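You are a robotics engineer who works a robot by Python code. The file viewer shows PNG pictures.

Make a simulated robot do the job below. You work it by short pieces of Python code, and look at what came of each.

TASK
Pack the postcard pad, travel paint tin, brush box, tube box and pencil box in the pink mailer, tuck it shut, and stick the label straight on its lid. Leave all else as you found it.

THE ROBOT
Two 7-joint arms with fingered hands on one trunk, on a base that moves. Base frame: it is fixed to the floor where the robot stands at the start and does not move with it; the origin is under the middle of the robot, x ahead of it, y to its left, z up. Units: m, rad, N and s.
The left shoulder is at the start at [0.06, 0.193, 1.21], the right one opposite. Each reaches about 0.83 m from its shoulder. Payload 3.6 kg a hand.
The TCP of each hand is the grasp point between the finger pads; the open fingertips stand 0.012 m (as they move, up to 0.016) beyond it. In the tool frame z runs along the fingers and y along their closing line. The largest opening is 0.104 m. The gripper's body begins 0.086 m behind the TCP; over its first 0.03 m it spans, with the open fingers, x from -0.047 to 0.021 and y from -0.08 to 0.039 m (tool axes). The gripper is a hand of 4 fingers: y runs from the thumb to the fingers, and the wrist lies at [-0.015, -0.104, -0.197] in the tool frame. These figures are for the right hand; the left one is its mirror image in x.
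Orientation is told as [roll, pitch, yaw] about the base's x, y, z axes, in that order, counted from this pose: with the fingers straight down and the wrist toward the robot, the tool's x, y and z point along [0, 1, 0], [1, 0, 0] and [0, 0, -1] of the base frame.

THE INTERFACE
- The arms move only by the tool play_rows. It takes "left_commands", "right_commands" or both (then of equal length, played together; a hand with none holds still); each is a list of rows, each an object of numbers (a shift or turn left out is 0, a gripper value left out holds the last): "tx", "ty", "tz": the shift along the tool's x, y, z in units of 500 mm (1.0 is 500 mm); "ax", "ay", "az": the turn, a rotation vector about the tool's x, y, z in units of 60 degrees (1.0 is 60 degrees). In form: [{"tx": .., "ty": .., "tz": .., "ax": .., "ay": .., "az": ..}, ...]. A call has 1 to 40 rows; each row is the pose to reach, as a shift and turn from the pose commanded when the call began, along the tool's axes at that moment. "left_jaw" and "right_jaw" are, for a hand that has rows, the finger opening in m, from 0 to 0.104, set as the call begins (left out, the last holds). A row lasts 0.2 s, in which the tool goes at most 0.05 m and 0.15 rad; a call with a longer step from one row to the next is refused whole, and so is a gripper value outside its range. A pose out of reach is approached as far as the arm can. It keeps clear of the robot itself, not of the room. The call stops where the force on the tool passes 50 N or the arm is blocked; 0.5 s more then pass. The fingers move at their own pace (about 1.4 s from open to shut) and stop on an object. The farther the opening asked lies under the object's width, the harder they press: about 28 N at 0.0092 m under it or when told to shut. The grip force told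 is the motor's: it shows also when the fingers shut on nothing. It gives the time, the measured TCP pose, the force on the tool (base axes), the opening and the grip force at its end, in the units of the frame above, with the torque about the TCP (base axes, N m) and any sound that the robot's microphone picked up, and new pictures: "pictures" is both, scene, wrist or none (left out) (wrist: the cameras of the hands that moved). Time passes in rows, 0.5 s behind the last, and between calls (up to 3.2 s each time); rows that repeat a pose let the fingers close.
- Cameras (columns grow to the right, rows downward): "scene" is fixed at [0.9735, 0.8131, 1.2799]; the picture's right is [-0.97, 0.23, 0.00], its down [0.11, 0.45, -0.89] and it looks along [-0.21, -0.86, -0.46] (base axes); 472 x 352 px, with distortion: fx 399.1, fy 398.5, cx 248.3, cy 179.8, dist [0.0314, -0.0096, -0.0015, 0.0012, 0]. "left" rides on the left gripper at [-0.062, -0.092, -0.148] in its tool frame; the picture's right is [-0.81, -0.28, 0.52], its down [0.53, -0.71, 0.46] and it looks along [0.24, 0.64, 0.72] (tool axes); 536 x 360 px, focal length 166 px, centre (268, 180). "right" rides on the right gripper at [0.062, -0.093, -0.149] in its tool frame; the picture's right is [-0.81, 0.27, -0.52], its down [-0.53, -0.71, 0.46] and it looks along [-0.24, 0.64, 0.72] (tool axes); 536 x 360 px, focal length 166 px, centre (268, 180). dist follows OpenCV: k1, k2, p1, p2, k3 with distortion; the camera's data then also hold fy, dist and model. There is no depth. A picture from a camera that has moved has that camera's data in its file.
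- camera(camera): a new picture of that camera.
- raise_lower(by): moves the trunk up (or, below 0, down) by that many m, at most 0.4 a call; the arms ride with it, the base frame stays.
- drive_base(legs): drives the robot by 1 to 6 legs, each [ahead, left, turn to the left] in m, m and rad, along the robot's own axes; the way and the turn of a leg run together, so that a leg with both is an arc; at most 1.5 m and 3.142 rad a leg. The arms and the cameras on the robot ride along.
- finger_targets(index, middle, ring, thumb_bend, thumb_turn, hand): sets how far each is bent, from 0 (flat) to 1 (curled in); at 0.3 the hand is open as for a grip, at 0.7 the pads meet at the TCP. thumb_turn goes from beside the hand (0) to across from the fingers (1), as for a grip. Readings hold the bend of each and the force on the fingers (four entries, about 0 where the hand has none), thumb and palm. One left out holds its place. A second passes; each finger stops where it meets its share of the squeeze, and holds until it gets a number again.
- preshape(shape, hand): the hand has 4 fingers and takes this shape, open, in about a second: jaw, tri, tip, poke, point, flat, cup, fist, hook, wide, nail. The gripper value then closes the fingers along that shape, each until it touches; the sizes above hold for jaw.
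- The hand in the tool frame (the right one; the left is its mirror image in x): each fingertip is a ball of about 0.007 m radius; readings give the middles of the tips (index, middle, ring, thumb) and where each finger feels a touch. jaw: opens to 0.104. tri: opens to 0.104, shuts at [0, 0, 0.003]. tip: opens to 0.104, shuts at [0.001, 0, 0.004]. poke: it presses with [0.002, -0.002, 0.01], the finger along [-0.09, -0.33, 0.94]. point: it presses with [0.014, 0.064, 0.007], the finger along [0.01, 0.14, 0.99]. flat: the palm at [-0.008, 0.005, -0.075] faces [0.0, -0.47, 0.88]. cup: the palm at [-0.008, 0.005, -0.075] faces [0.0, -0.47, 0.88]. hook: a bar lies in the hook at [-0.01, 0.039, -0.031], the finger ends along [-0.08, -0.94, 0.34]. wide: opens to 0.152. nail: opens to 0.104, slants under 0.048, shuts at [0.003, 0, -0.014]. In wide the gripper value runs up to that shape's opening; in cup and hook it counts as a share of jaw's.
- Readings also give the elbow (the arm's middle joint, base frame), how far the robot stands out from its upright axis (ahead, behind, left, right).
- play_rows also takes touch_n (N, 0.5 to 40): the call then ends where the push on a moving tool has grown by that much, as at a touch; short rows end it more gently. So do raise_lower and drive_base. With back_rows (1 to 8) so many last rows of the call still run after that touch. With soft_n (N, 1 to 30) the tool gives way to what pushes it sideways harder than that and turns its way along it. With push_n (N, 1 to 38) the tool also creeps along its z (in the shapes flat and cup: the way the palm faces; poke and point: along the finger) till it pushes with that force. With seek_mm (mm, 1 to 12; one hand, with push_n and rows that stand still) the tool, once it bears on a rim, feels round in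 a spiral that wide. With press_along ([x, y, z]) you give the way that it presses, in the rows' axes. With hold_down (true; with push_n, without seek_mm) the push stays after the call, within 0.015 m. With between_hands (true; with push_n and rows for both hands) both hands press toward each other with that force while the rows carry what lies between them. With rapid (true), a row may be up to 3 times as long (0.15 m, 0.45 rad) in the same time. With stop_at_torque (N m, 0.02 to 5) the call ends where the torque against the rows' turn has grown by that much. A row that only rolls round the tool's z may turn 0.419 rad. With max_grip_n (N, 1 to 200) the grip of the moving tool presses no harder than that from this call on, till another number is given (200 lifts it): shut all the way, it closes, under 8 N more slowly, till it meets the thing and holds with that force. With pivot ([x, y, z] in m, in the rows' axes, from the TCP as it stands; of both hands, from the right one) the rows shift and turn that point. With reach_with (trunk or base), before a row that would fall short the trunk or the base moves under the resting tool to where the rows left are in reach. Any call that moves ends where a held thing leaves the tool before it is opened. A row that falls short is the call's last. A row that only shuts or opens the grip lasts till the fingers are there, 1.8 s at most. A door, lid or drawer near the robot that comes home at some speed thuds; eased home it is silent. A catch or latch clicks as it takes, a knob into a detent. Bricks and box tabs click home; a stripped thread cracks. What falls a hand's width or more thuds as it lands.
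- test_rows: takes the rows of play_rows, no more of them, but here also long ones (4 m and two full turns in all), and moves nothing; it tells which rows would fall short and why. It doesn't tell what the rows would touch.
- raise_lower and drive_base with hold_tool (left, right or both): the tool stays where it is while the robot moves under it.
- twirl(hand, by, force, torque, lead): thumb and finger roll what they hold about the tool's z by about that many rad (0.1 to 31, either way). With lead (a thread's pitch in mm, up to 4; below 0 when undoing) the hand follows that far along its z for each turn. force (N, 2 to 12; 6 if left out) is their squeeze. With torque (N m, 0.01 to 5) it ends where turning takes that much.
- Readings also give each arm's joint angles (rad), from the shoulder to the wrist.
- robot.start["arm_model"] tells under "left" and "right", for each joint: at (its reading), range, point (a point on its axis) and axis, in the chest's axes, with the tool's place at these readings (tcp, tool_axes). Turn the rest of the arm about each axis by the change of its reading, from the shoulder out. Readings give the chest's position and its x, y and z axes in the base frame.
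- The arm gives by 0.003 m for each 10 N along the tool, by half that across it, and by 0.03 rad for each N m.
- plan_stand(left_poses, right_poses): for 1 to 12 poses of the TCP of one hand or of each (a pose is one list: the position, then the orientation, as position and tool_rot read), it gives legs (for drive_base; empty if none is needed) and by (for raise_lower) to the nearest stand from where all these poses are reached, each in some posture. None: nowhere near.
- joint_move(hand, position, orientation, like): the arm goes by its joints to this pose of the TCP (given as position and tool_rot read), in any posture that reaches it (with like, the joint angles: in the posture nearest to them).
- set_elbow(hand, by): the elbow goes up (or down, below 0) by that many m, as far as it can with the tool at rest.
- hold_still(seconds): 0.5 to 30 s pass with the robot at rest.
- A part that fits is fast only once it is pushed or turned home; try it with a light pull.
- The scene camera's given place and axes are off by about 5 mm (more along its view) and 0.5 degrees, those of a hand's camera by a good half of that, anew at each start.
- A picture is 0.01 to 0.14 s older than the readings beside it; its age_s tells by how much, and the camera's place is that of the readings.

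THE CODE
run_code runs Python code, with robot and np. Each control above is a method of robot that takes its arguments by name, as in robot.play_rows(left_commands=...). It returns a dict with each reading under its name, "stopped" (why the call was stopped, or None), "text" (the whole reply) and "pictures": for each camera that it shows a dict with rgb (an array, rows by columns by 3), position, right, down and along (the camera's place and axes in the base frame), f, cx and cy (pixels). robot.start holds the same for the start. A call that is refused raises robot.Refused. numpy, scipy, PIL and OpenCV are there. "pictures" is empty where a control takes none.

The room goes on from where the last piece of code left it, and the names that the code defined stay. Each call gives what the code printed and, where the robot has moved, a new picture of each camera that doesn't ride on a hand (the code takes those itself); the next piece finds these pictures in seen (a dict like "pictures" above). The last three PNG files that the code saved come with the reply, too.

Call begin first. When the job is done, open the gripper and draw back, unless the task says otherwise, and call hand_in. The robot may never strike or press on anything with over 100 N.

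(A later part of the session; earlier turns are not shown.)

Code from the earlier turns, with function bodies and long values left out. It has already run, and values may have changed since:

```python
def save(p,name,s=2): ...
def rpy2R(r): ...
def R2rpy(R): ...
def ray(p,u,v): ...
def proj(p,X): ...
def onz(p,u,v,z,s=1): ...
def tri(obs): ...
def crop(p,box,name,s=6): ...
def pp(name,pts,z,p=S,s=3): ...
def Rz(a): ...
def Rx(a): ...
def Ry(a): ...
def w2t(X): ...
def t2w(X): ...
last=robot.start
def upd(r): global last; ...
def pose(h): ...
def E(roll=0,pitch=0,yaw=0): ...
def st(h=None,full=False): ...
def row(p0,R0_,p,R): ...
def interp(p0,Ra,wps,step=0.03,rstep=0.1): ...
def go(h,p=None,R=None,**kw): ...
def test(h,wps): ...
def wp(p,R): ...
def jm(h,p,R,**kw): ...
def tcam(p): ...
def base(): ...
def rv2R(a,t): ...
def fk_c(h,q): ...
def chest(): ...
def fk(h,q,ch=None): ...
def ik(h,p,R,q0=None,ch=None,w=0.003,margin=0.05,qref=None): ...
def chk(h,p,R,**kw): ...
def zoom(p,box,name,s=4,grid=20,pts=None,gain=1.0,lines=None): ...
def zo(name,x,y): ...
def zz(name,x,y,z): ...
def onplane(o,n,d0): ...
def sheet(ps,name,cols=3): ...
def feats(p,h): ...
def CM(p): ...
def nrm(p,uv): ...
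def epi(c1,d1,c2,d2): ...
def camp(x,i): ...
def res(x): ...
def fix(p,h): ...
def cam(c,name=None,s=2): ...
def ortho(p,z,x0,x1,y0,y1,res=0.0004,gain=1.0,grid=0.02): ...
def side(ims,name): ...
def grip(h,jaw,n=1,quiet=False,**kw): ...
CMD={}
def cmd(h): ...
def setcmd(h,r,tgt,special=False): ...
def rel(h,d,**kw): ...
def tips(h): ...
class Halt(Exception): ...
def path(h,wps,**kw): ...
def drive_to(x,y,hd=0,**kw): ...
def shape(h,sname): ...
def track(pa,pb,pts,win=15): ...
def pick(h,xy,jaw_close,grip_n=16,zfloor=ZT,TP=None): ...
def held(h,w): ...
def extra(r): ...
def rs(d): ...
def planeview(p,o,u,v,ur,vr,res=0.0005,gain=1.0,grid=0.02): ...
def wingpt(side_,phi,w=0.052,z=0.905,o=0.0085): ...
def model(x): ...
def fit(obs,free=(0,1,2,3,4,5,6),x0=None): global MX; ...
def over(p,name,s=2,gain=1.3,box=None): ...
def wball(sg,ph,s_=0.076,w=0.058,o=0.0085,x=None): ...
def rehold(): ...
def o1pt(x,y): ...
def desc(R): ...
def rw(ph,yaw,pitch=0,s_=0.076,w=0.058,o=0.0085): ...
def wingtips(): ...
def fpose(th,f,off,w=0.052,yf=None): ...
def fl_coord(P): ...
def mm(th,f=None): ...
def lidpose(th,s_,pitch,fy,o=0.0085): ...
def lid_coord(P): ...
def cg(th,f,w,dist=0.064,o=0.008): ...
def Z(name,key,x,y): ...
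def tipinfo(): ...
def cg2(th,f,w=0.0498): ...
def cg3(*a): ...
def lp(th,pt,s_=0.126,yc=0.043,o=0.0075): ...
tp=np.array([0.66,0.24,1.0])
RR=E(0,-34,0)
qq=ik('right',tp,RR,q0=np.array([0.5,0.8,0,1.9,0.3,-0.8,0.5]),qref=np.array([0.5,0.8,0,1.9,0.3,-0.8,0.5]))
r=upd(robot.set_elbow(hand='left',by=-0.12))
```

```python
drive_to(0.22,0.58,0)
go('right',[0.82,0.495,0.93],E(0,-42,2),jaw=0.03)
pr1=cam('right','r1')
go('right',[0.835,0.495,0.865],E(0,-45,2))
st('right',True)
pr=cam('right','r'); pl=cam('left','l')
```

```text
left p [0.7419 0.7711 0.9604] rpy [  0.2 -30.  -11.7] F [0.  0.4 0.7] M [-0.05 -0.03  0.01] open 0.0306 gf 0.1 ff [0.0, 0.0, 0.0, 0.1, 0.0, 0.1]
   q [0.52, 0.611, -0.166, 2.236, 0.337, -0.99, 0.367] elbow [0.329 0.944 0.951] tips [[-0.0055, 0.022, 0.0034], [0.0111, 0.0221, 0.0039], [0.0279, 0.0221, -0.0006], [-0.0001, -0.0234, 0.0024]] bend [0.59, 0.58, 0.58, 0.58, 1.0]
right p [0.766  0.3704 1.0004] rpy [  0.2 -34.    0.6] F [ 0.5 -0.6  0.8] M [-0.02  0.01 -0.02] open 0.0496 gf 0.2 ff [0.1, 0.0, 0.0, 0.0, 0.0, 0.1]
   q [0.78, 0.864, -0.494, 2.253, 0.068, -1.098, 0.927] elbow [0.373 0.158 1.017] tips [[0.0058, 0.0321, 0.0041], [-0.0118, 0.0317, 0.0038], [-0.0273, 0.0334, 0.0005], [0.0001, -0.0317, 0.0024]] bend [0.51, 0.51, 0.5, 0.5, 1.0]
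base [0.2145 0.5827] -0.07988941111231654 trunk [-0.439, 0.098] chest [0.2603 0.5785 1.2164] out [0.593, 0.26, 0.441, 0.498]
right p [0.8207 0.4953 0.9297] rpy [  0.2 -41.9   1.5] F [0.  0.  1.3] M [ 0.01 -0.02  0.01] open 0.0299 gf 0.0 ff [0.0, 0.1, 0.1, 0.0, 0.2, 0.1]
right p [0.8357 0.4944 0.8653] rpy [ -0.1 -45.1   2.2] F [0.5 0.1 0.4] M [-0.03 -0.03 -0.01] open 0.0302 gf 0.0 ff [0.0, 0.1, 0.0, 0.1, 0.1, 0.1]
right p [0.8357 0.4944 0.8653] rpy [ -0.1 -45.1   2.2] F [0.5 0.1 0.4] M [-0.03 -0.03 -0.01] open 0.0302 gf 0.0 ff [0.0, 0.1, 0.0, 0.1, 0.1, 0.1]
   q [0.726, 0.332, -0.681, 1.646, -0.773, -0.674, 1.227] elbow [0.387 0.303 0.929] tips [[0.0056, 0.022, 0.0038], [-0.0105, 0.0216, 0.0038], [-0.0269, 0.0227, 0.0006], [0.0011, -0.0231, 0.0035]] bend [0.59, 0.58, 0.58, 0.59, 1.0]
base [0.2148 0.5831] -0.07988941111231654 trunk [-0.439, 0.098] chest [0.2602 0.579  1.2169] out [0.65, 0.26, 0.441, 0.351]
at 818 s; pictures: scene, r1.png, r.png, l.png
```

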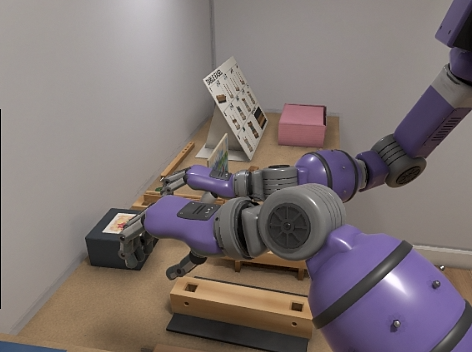

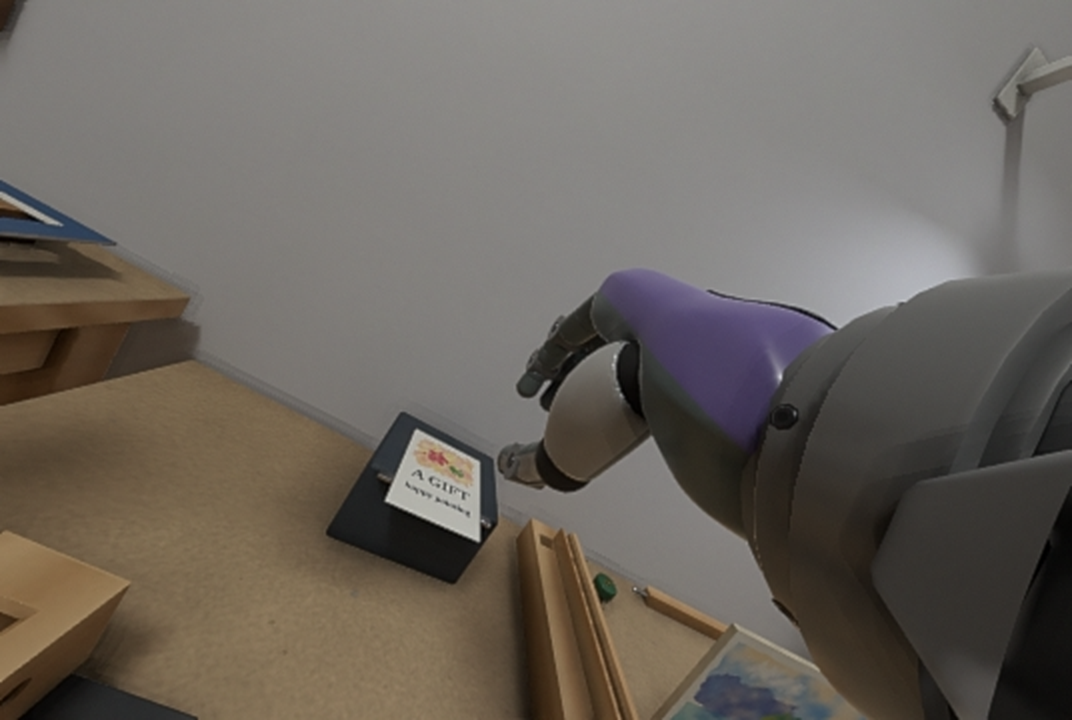

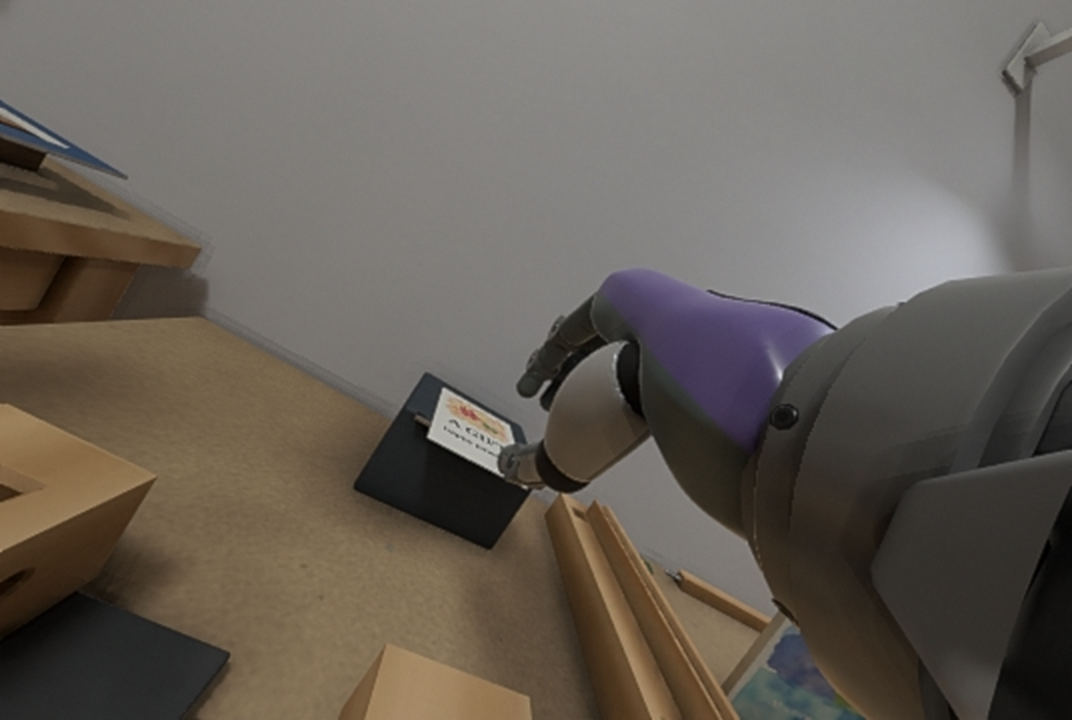

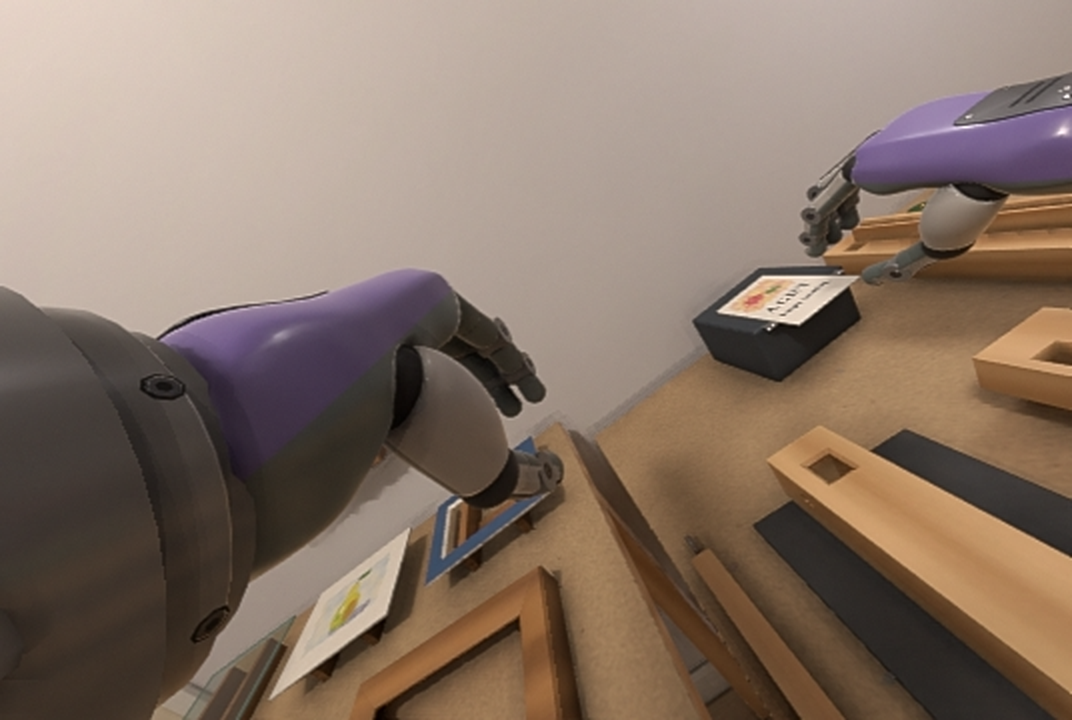

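```python
zoom(pr1,(155,195,265,300),'a',s=9,gain=1.6,grid=10)
zoom(pr,(170,175,280,280),'b',s=9,gain=1.6,grid=10)
zoom(pl,(340,120,450,200),'c',s=9,gain=1.2,grid=10)
```

```text
at 818 s; pictures: a.png, b.png, c.png
```

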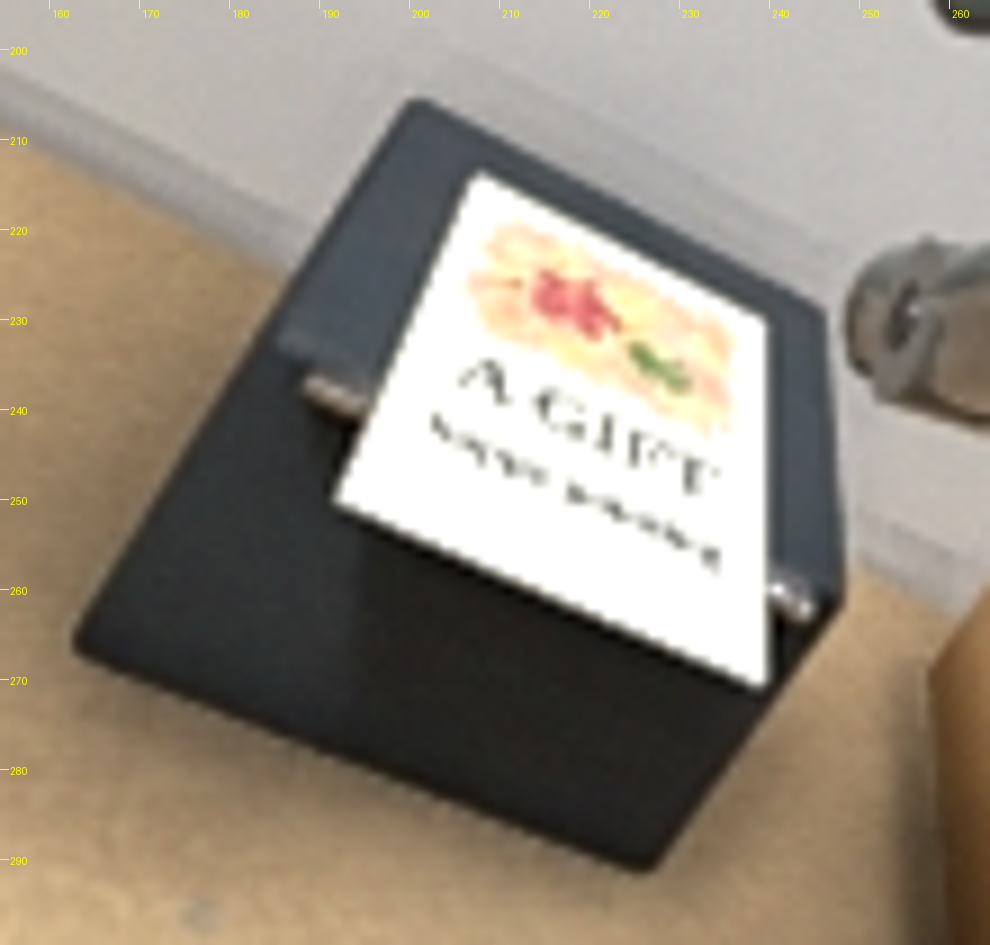

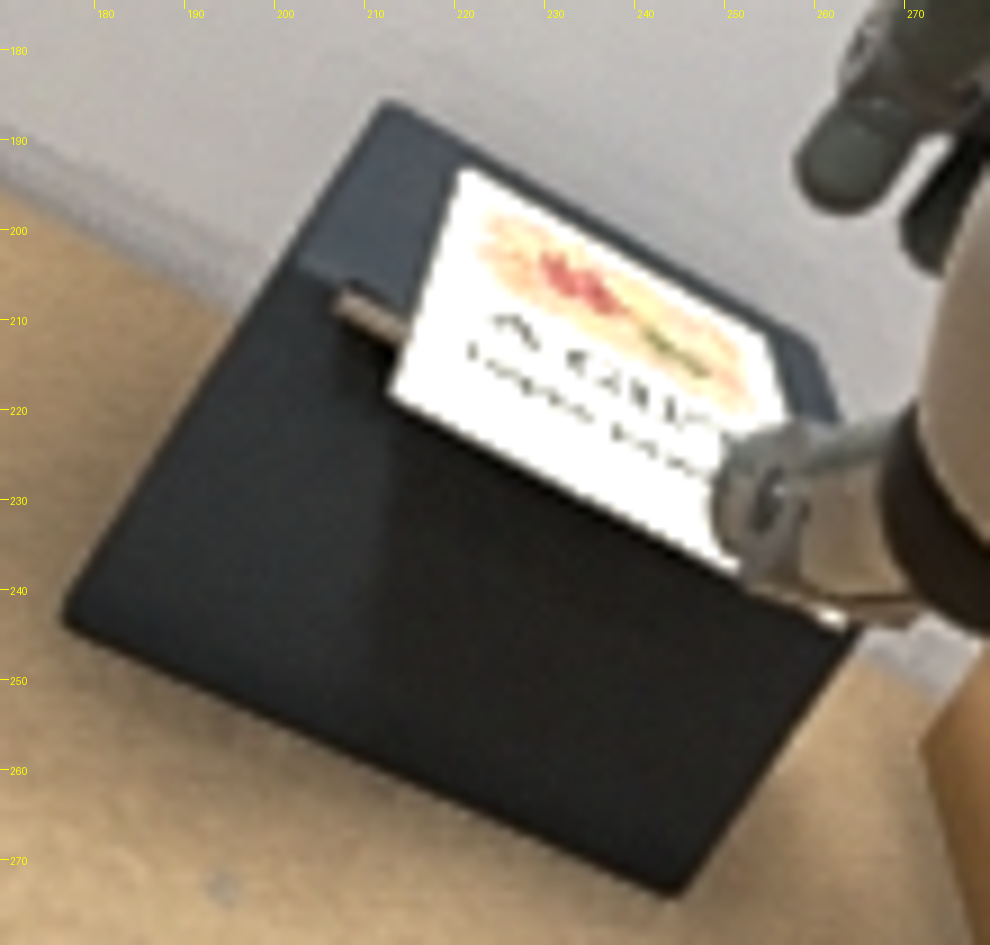

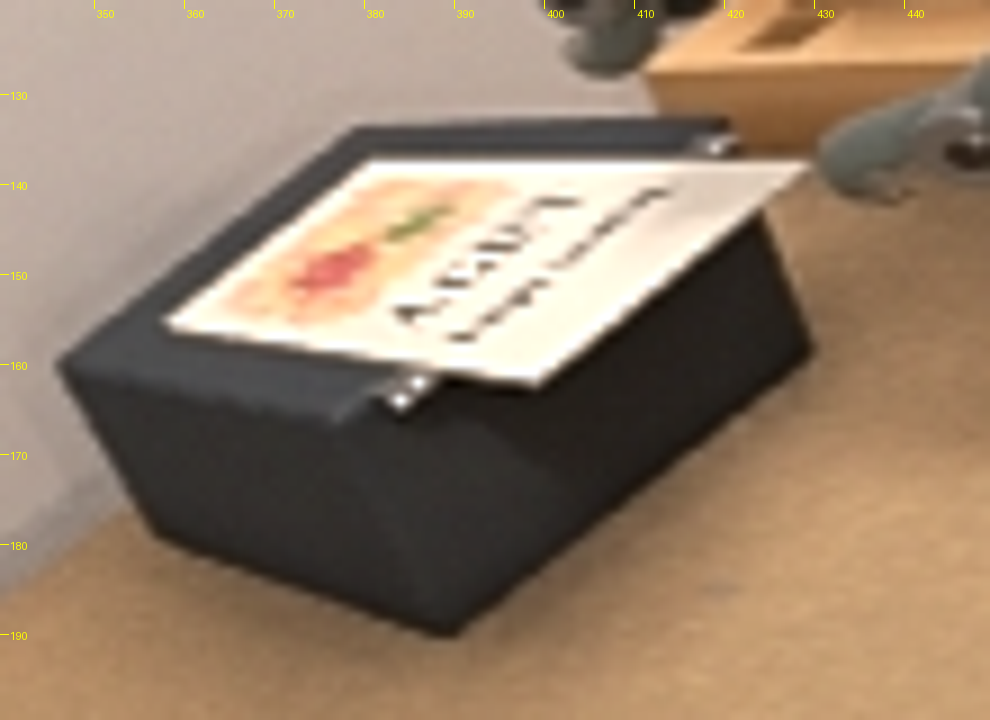

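```python
def T3(*obs): return tri([Z(n,'',x,y)[1:] for n,x,y in obs])
LB={}
LB['FL']=T3(('a',477,172),('b',462,167),('c',163,325))
LB['FR']=T3(('a',769,322),('b',765,342),('c',372,160))
LB['NL']=T3(('a',333,502),('b',388,397),('c',536,386))
LB['NR']=T3(('a',767,690),('b',846,628),('c',817,162))
LB['barL']=T3(('a',305,385),('b',335,302),('c',395,405))
LB['barR']=T3(('a',812,610),('c',730,143))
LB['dFLb']=T3(('a',70,648),('b',60,618),('c',448,640))
LB['dFRb']=T3(('a',648,876),('b',676,900),('c',818,352))
for k,v in LB.items(): print(k,v)
print('wood1 corners')
print(tri([(pr,386,645,2),(pl,1036,308+0,2)]) , tri([(pr,386,645,2),(pl,974,358,2)]))
print('beam',tri([(pr,156,476,2),(pr1,130,583,2),(pl,820,425,2)]))
```

```text
FL (array([0.9828, 0.5385, 0.8138]), array([0.0002, 0.0008, 0.0009]))
FR (array([0.9893, 0.4598, 0.8126]), array([0.0002, 0.001 , 0.0012]))
NL (array([0.8679, 0.5326, 0.8121]), array([0.0001, 0.001 , 0.0009]))
NR (array([0.8724, 0.4544, 0.8124]), array([0.0006, 0.0013, 0.0013]))
barL (array([0.8931, 0.5456, 0.8105]), array([0.0003, 0.0007, 0.0005]))
barR (array([0.9033, 0.4426, 0.8069]), array([0.0008, 0.0008]))
dFLb (array([0.9015, 0.5548, 0.7389]), array([0.0003, 0.0011, 0.0009]))
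dFRb (array([0.9074, 0.4365, 0.7382]), array([0.    , 0.0008, 0.0008]))
wood1 corners
(array([0.7164, 0.5282, 0.8489]), array([0.0044, 0.0044])) (array([0.7606, 0.513 , 0.7914]), array([0.0006, 0.0006]))
beam (array([0.7875, 0.6084, 0.7893]), array([0.0007, 0.0003, 0.0005]))
at 818 s; pictures: none, as the robot has not moved
```

```python
r=upd(robot.set_elbow(hand='right',by=0.09)); extra(r); CMD.clear()
go('right',[0.82,0.492,0.88],E(0,-45,3.2))
shape('right','tri'); CMD.clear()
grip('right',0.03,n=6)
RLB=E(0,-50,3.2); PG=np.array([0.883,0.495,0.8167]); ux=Rz(np.radians(3.2))@np.array([1.,0,0])
go('right',PG-0.04*ux+[0,0,0.02],RLB)
go('right',PG-0.04*ux,RLB,touch_n=3,step=0.005)
st('right',True)
pr=cam('right','r'); pl=cam('left','l'); ps=cam('scene','s')
```

```text
right p [0.8189 0.4934 0.877 ] rpy [ -0.1 -45.1   3.2] F [-0.8  0.3  0.1] M [-0.02  0.05  0.02] open 0.0302 gf 0.1 ff [0.0, 0.0, 0.0, 0.0, 0.0, 0.1]
tri 0.0988 [[0.0085, 0.0587, 0.0029], [-0.0092, 0.0591, 0.0038], [-0.0246, -0.0074, -0.0549], [-0.0005, -0.0599, 0.0017]] [0.3, 0.3, 0.95, 0.34, 0.97]
right p [0.8186 0.4931 0.8769] rpy [ -0.1 -45.1   3.2] F [-0.3  0.2  0. ] M [0.   0.01 0.01] open 0.0285 gf 0.1 ff [0.0, 0.0, 0.1, 0.0, 0.1, 0.0]
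   tips [[0.0093, 0.0217, 0.0041], [-0.0088, 0.0212, 0.0041], [-0.0249, -0.0067, -0.0566], [-0.0002, -0.0229, 0.0026]]
right p [0.8424 0.4913 0.8393] rpy [  0.2 -49.8   3. ] F [-0.4  0.1 -0.3] M [-0.01  0.    0.  ] open 0.0285 gf 0.1 ff [0.0, 0.0, 0.0, 0.0, 0.1, 0.1]
right p [0.8444 0.4934 0.8179] rpy [  0.1 -49.8   3. ] F [ 0.6  0.6 -0.7] M [ 0.04 -0.01  0.01] open 0.0285 gf 0.1 ff [0.1, 0.0, 0.0, 0.0, 0.1, 0.1]
right p [0.8444 0.4934 0.8179] rpy [  0.1 -49.8   3. ] F [ 0.6  0.6 -0.7] M [ 0.04 -0.01  0.01] open 0.0285 gf 0.1 ff [0.1, 0.0, 0.0, 0.0, 0.1, 0.1]
   q [1.168, 0.508, -1.475, 1.412, -0.909, -0.991, 2.021] elbow [0.474 0.258 0.996] tips [[0.0093, 0.0217, 0.0041], [-0.0088, 0.0212, 0.0041], [-0.0252, -0.0064, -0.0549], [-0.0002, -0.0229, 0.0026]] bend [0.59, 0.58, 0.95, 0.59, 1.0]
base [0.2125 0.5786] -0.02259363159923416 trunk [-0.439, 0.098] chest [0.2593 0.5788 1.2152] out [0.658, 0.26, 0.442, 0.388]
at 827 s; pictures: scene, r.png, l.png, s.png
```

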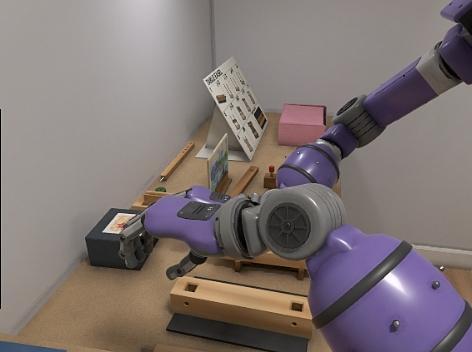

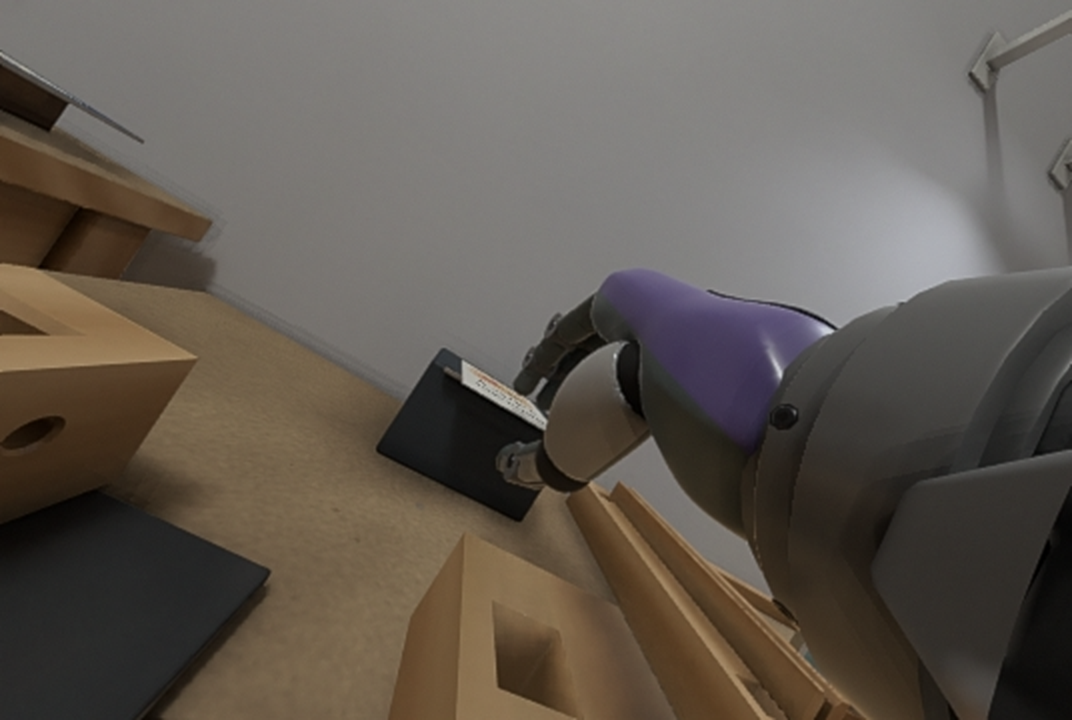

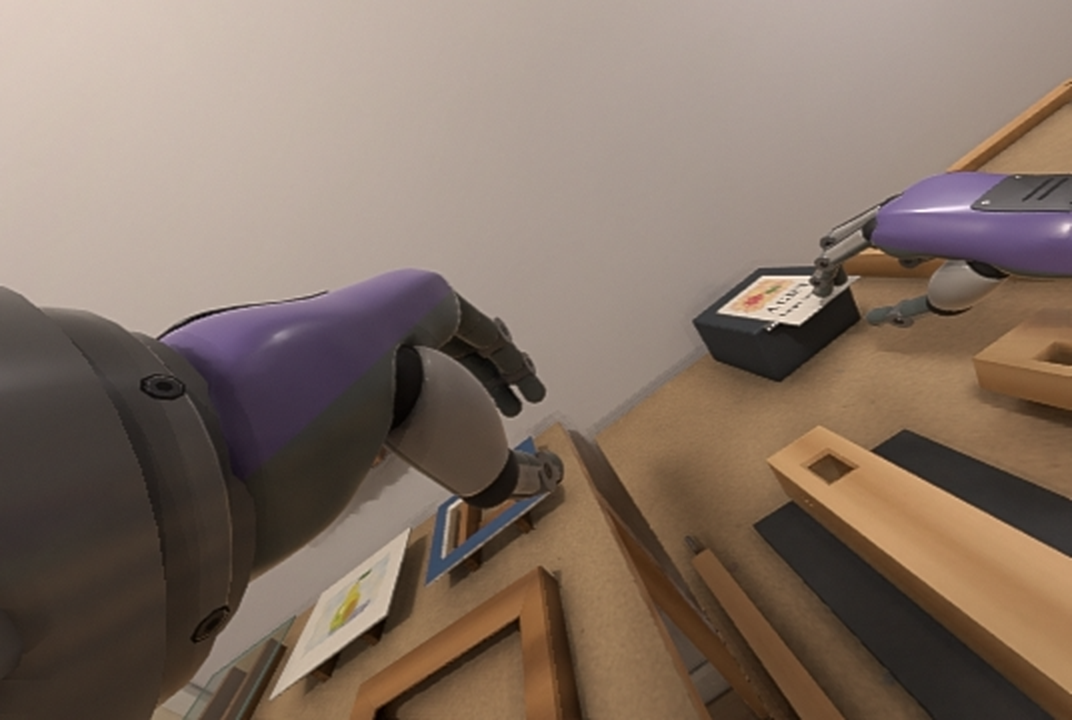

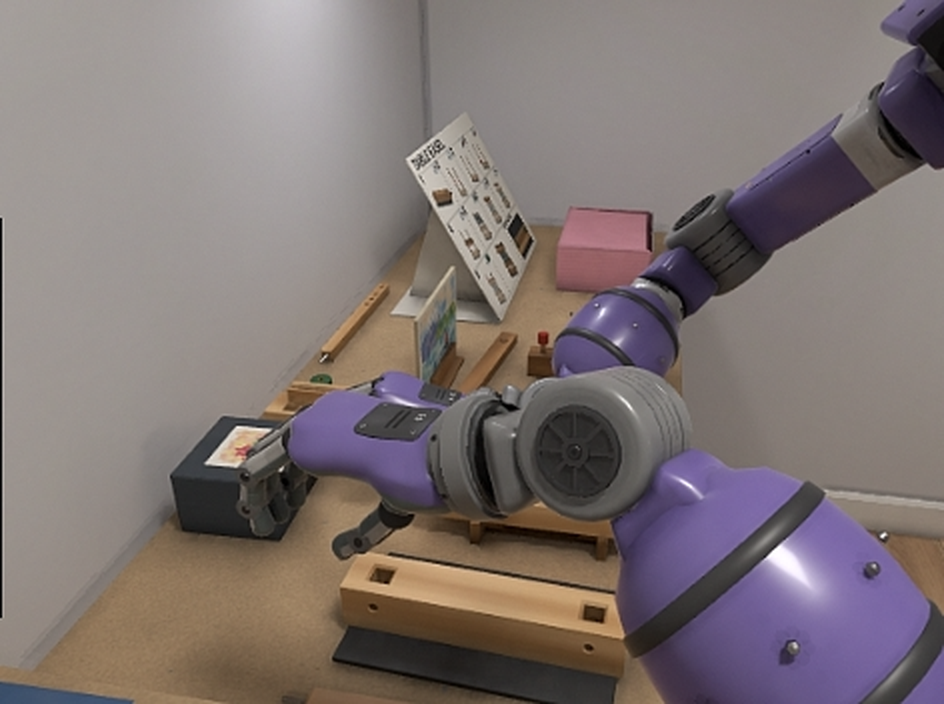

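```python
RLB=E(0,-53,3.2); PG=np.array([0.883,0.495,0.8162])
go('right',PG-0.035*ux,RLB,touch_n=3,step=0.005,rstep=0.02)
go('right',PG,RLB,touch_n=2,step=0.004)
print(tips('right').round(4))
pr=cam('right'); pl=cam('left')
zoom(pr,(180,140,320,280),'b',s=7,gain=1.5,grid=10,pts=[LB['NL'][0],LB['NR'][0],LB['FL'][0]])
zoom(pl,(340,90,480,200),'c',s=7,gain=1.2,grid=10)
```

```text
right p [0.8498 0.4931 0.8166] rpy [  0.3 -53.1   3.4] F [ 0.2 -0.2 -0.1] M [ 0.   -0.01  0.  ] open 0.0285 gf 0.0 ff [0.0, 0.1, 0.0, 0.1, 0.0, 0.1]
right p [0.8828 0.4943 0.8177] rpy [  0.2 -53.1   3.4] F [0.4 1.6 0.6] M [ 0.03 -0.02 -0.02] open 0.0285 gf 0.1 ff [0.0, 0.1, 0.0, 0.0, 0.0, 0.0]
[[0.8985 0.5046 0.8326]
 [0.8993 0.4865 0.8322]
 [0.8367 0.4661 0.8455]
 [0.8712 0.4934 0.7978]]
at 831 s; pictures: scene, b.png, c.png
```

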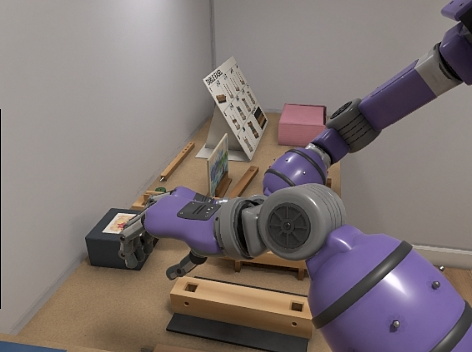

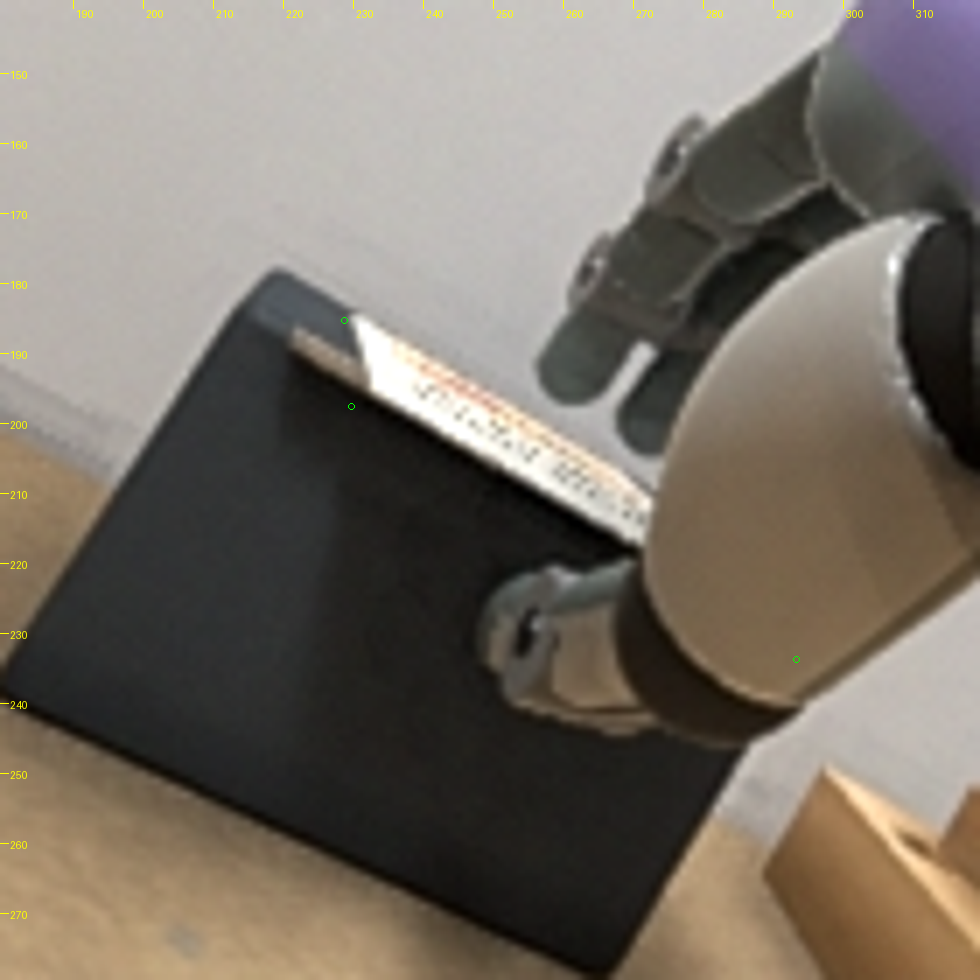

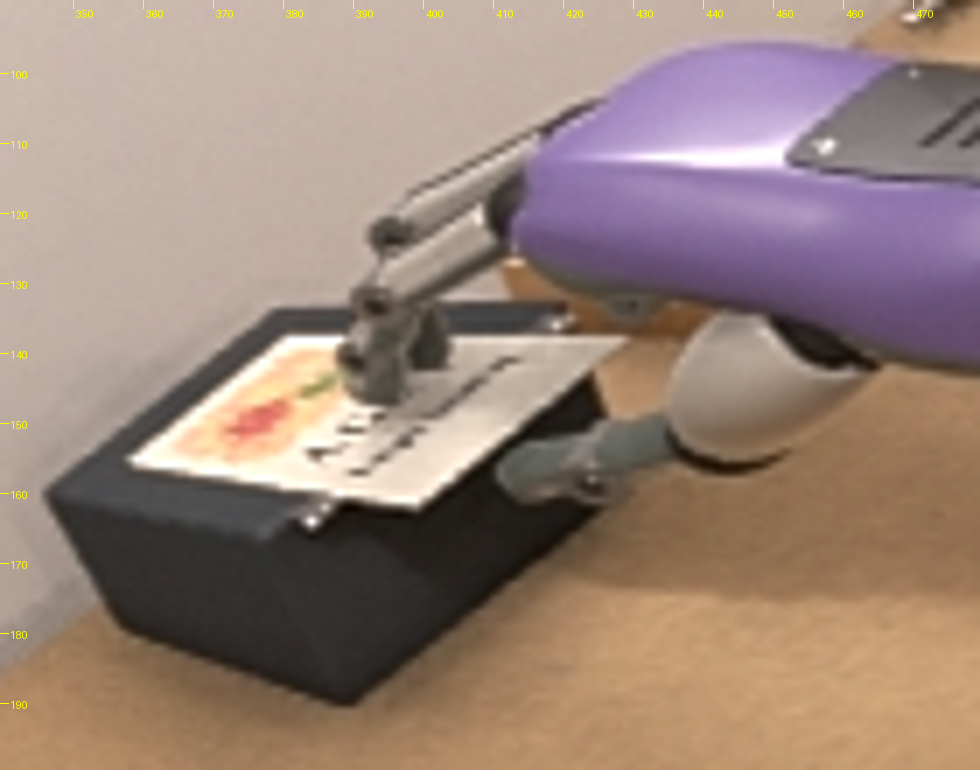

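```python
go('right',PG+[0.001,0,0.0015],RLB,step=0.004)
grip('right',0.0,n=8,max_grip_n=7)
print(tips('right').round(4), last['right_touch'])
pr=cam('right'); pl=cam('left')
zoom(pr,(180,140,320,280),'b',s=7,gain=1.5,grid=10)
zoom(pl,(340,90,480,200),'c',s=7,gain=1.2,grid=10)
```

```text
right p [0.8842 0.4936 0.8175] rpy [ -0.7 -52.7   3.5] F [ 0.1  0.2 -0.5] M [-0.02  0.01  0.  ] open 0.0285 gf 0.0 ff [0.0, 0.1, 0.0, 0.0, 0.0, 0.1]
right p [0.8838 0.4947 0.8187] rpy [ -0.7 -53.1   3.5] F [ 0.4 -0.   1.7] M [ 0.02 -0.2  -0.01] open 0.0058 gf 6.3 ff [3.6, 6.3, 0.1, 0.0, 6.9, 0.0]
   tips [[0.009, 0.0081, 0.0044], [-0.0089, 0.0094, 0.0041], [-0.0248, -0.006, -0.0643], [0.0003, -0.0098, 0.002]]
[[0.8918 0.5041 0.8225]
 [0.8932 0.4863 0.8238]
 [0.8301 0.4673 0.8527]
 [0.8796 0.4947 0.8097]] [[0.0083, 0.0042, 0.0071], [-0.005, 0.0066, 0.0109], None, [0.0002, -0.0107, -0.0119]]
at 834 s; pictures: scene, b.png, c.png
```

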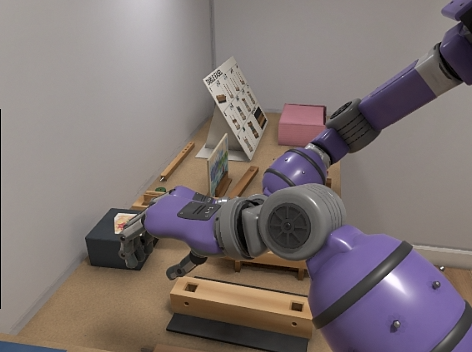

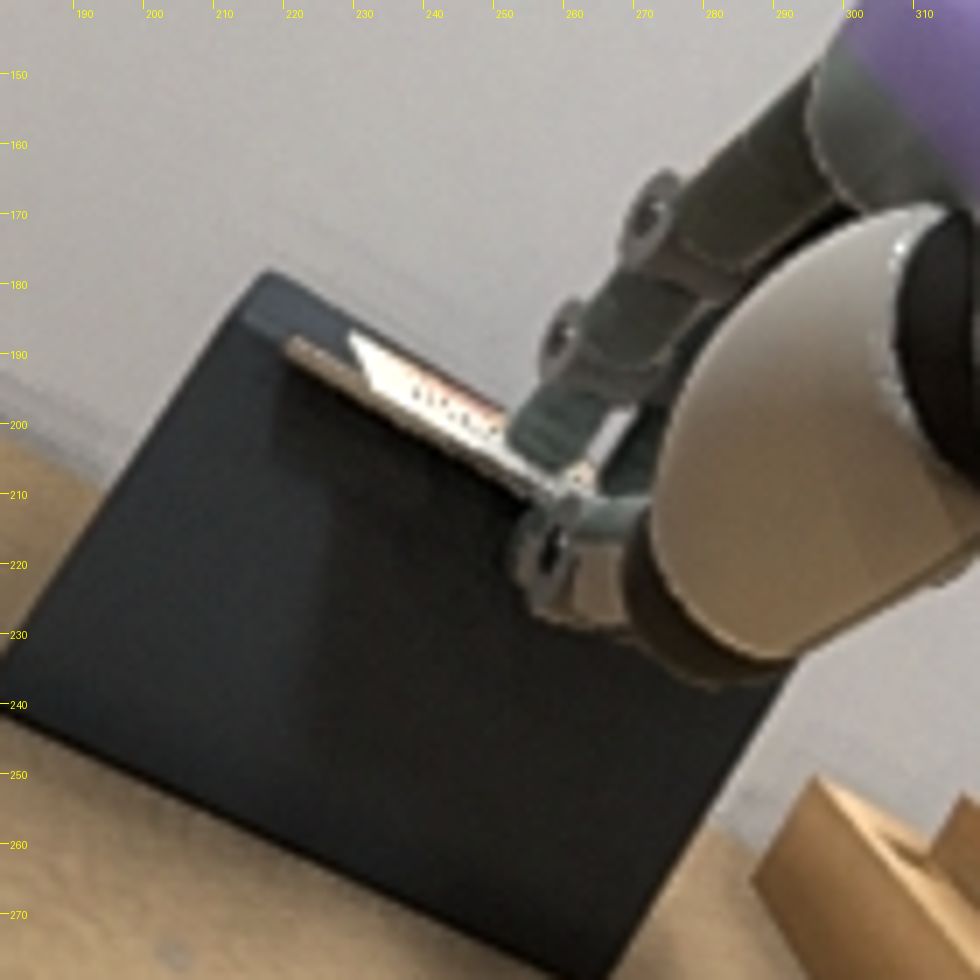

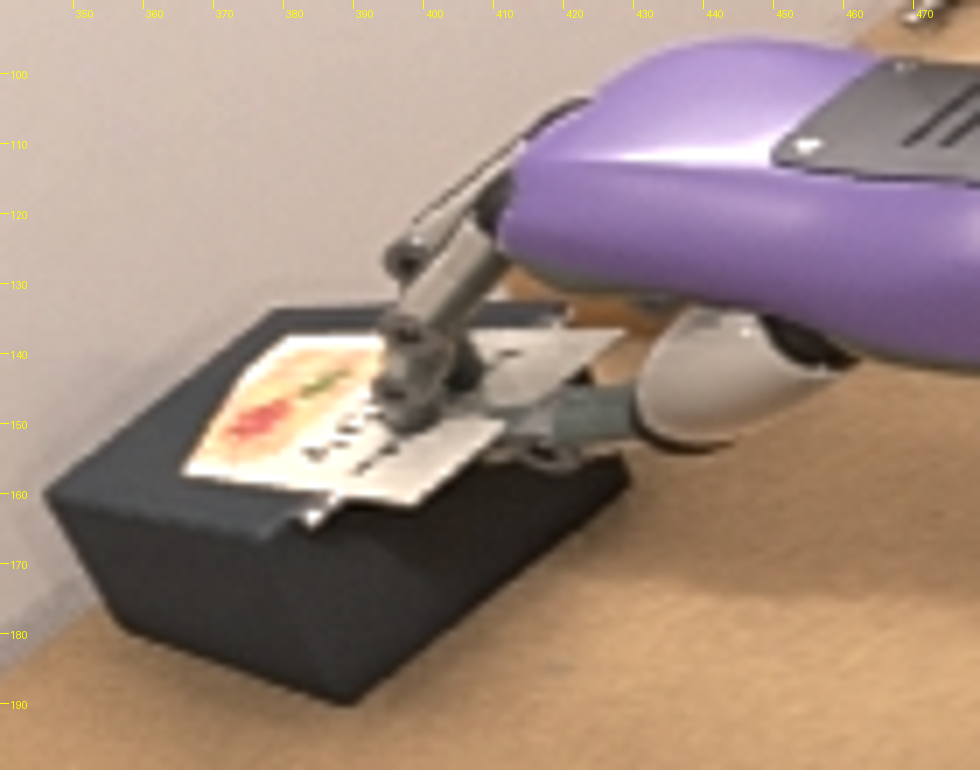

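```python
r=go('right',PG+[0.001,0,0.0135],E(0,-55,3.2),step=0.003,rstep=0.02,ok=True)
print(last['right_fingertips'], last['right_touch'])
pr=cam('right'); pl=cam('left')
zoom(pr,(180,140,320,280),'b',s=7,gain=1.5,grid=10)
zoom(pl,(340,90,480,200),'c',s=7,gain=1.2,grid=10)
```

```text
right p [0.8828 0.4954 0.8287] rpy [  0.2 -54.9   2.7] F [-0.6 -0.3  0.1] M [ 0.02 -0.05  0.03] open 0.0058 gf 7.3 ff [2.1, 2.7, 0.0, 0.1, 3.7, 0.0]
[[0.009, 0.0061, 0.0034], [-0.0089, 0.0068, 0.0034], [-0.025, -0.0039, -0.0657], [-0.0001, -0.0079, 0.0023]] [[0.0092, 0.0016, 0.0061], [-0.0065, 0.0033, 0.0079], None, [0.0013, -0.008, -0.0126]]
at 835 s; pictures: scene, b.png, c.png
```

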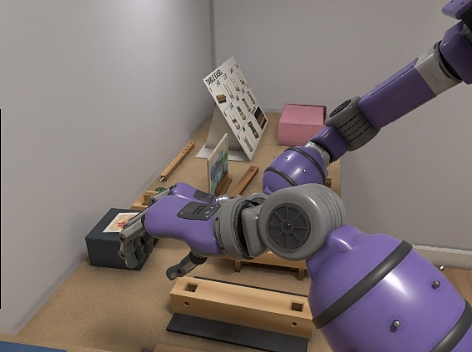

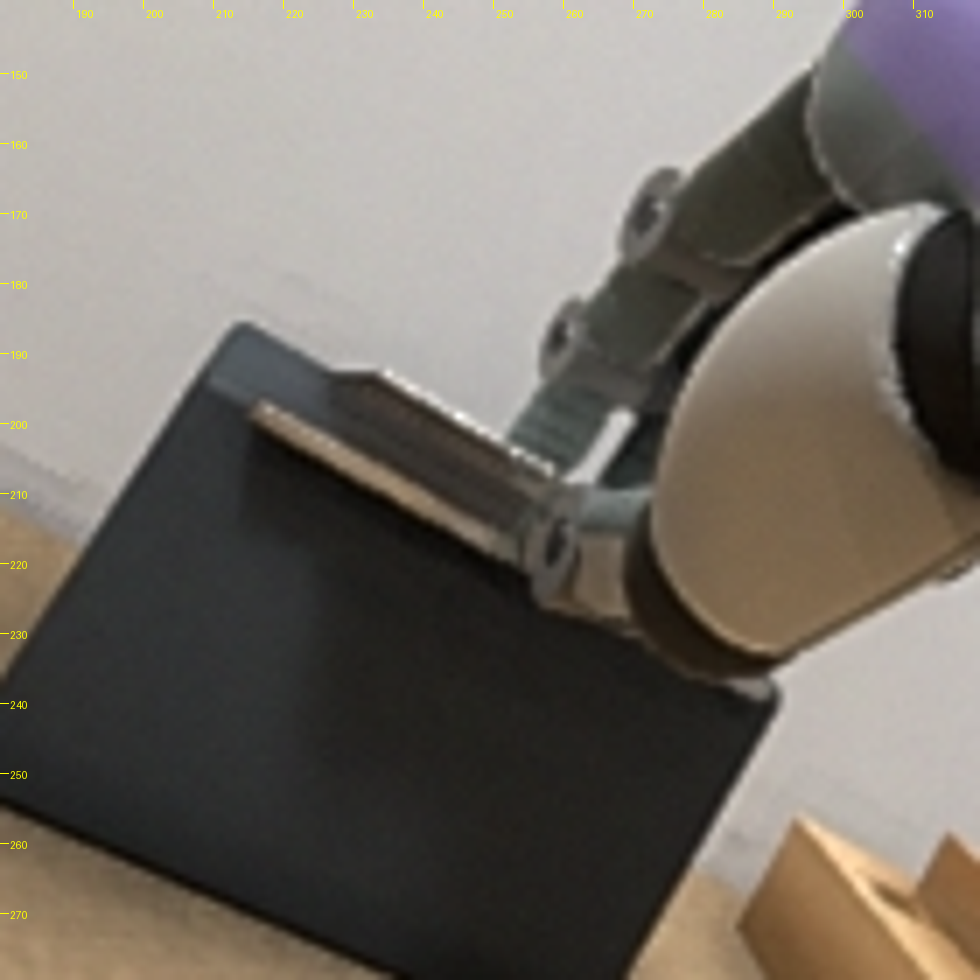

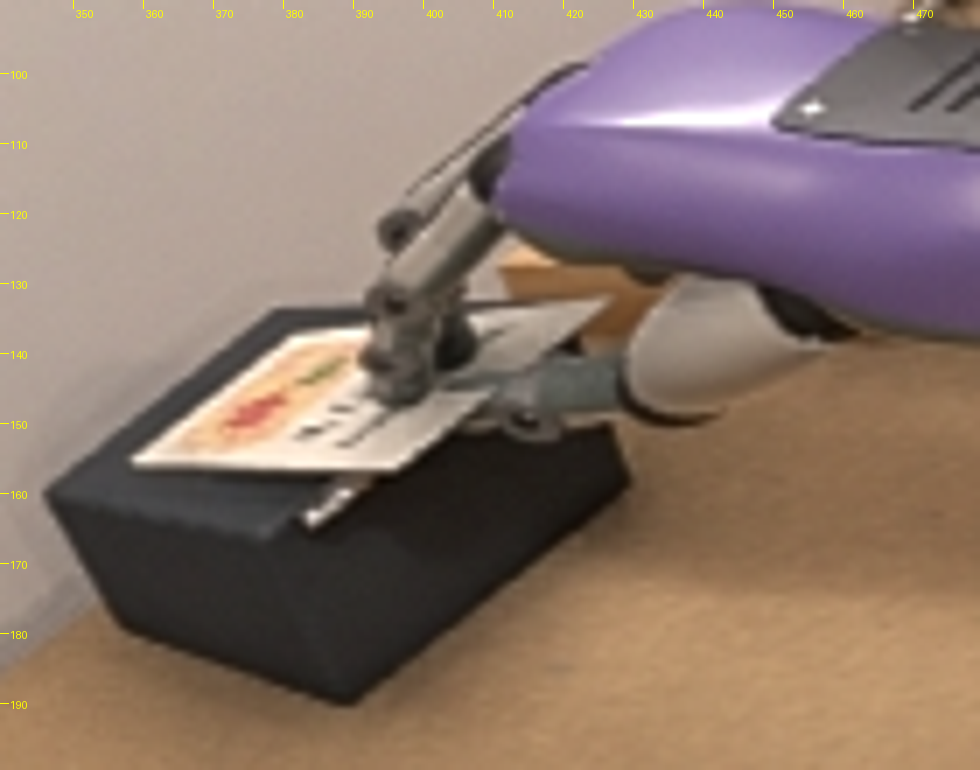

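```python
r=go('right',PG+[0.003,0,0.033],E(0,-62,3.2),step=0.003,rstep=0.02,ok=True)
print(last['right_fingertips'], last['right_touch'])
pr=cam('right'); pl=cam('left')
zoom(pr,(180,140,320,280),'b',s=7,gain=1.5,grid=10)
zoom(pl,(340,80,480,190),'c',s=7,gain=1.2,grid=10)
```

```text
right p [0.8851 0.4962 0.8508] rpy [ -0.1 -62.1   3.5] F [-0.5 -0.3 -0.6] M [-0.02  0.   -0.02] open 0.0043 gf 7.3 ff [1.1, 1.2, 0.1, 0.0, 2.4, 0.0]
[[0.0082, 0.0053, 0.0033], [-0.0092, 0.004, 0.002], [-0.025, -0.0039, -0.0657], [-0.0007, -0.0075, 0.0022]] [[0.0071, -0.001, 0.0028], [-0.0093, -0.0012, 0.0033], None, [0.0002, -0.0016, 0.0014]]
at 837 s; pictures: scene, b.png, c.png
```

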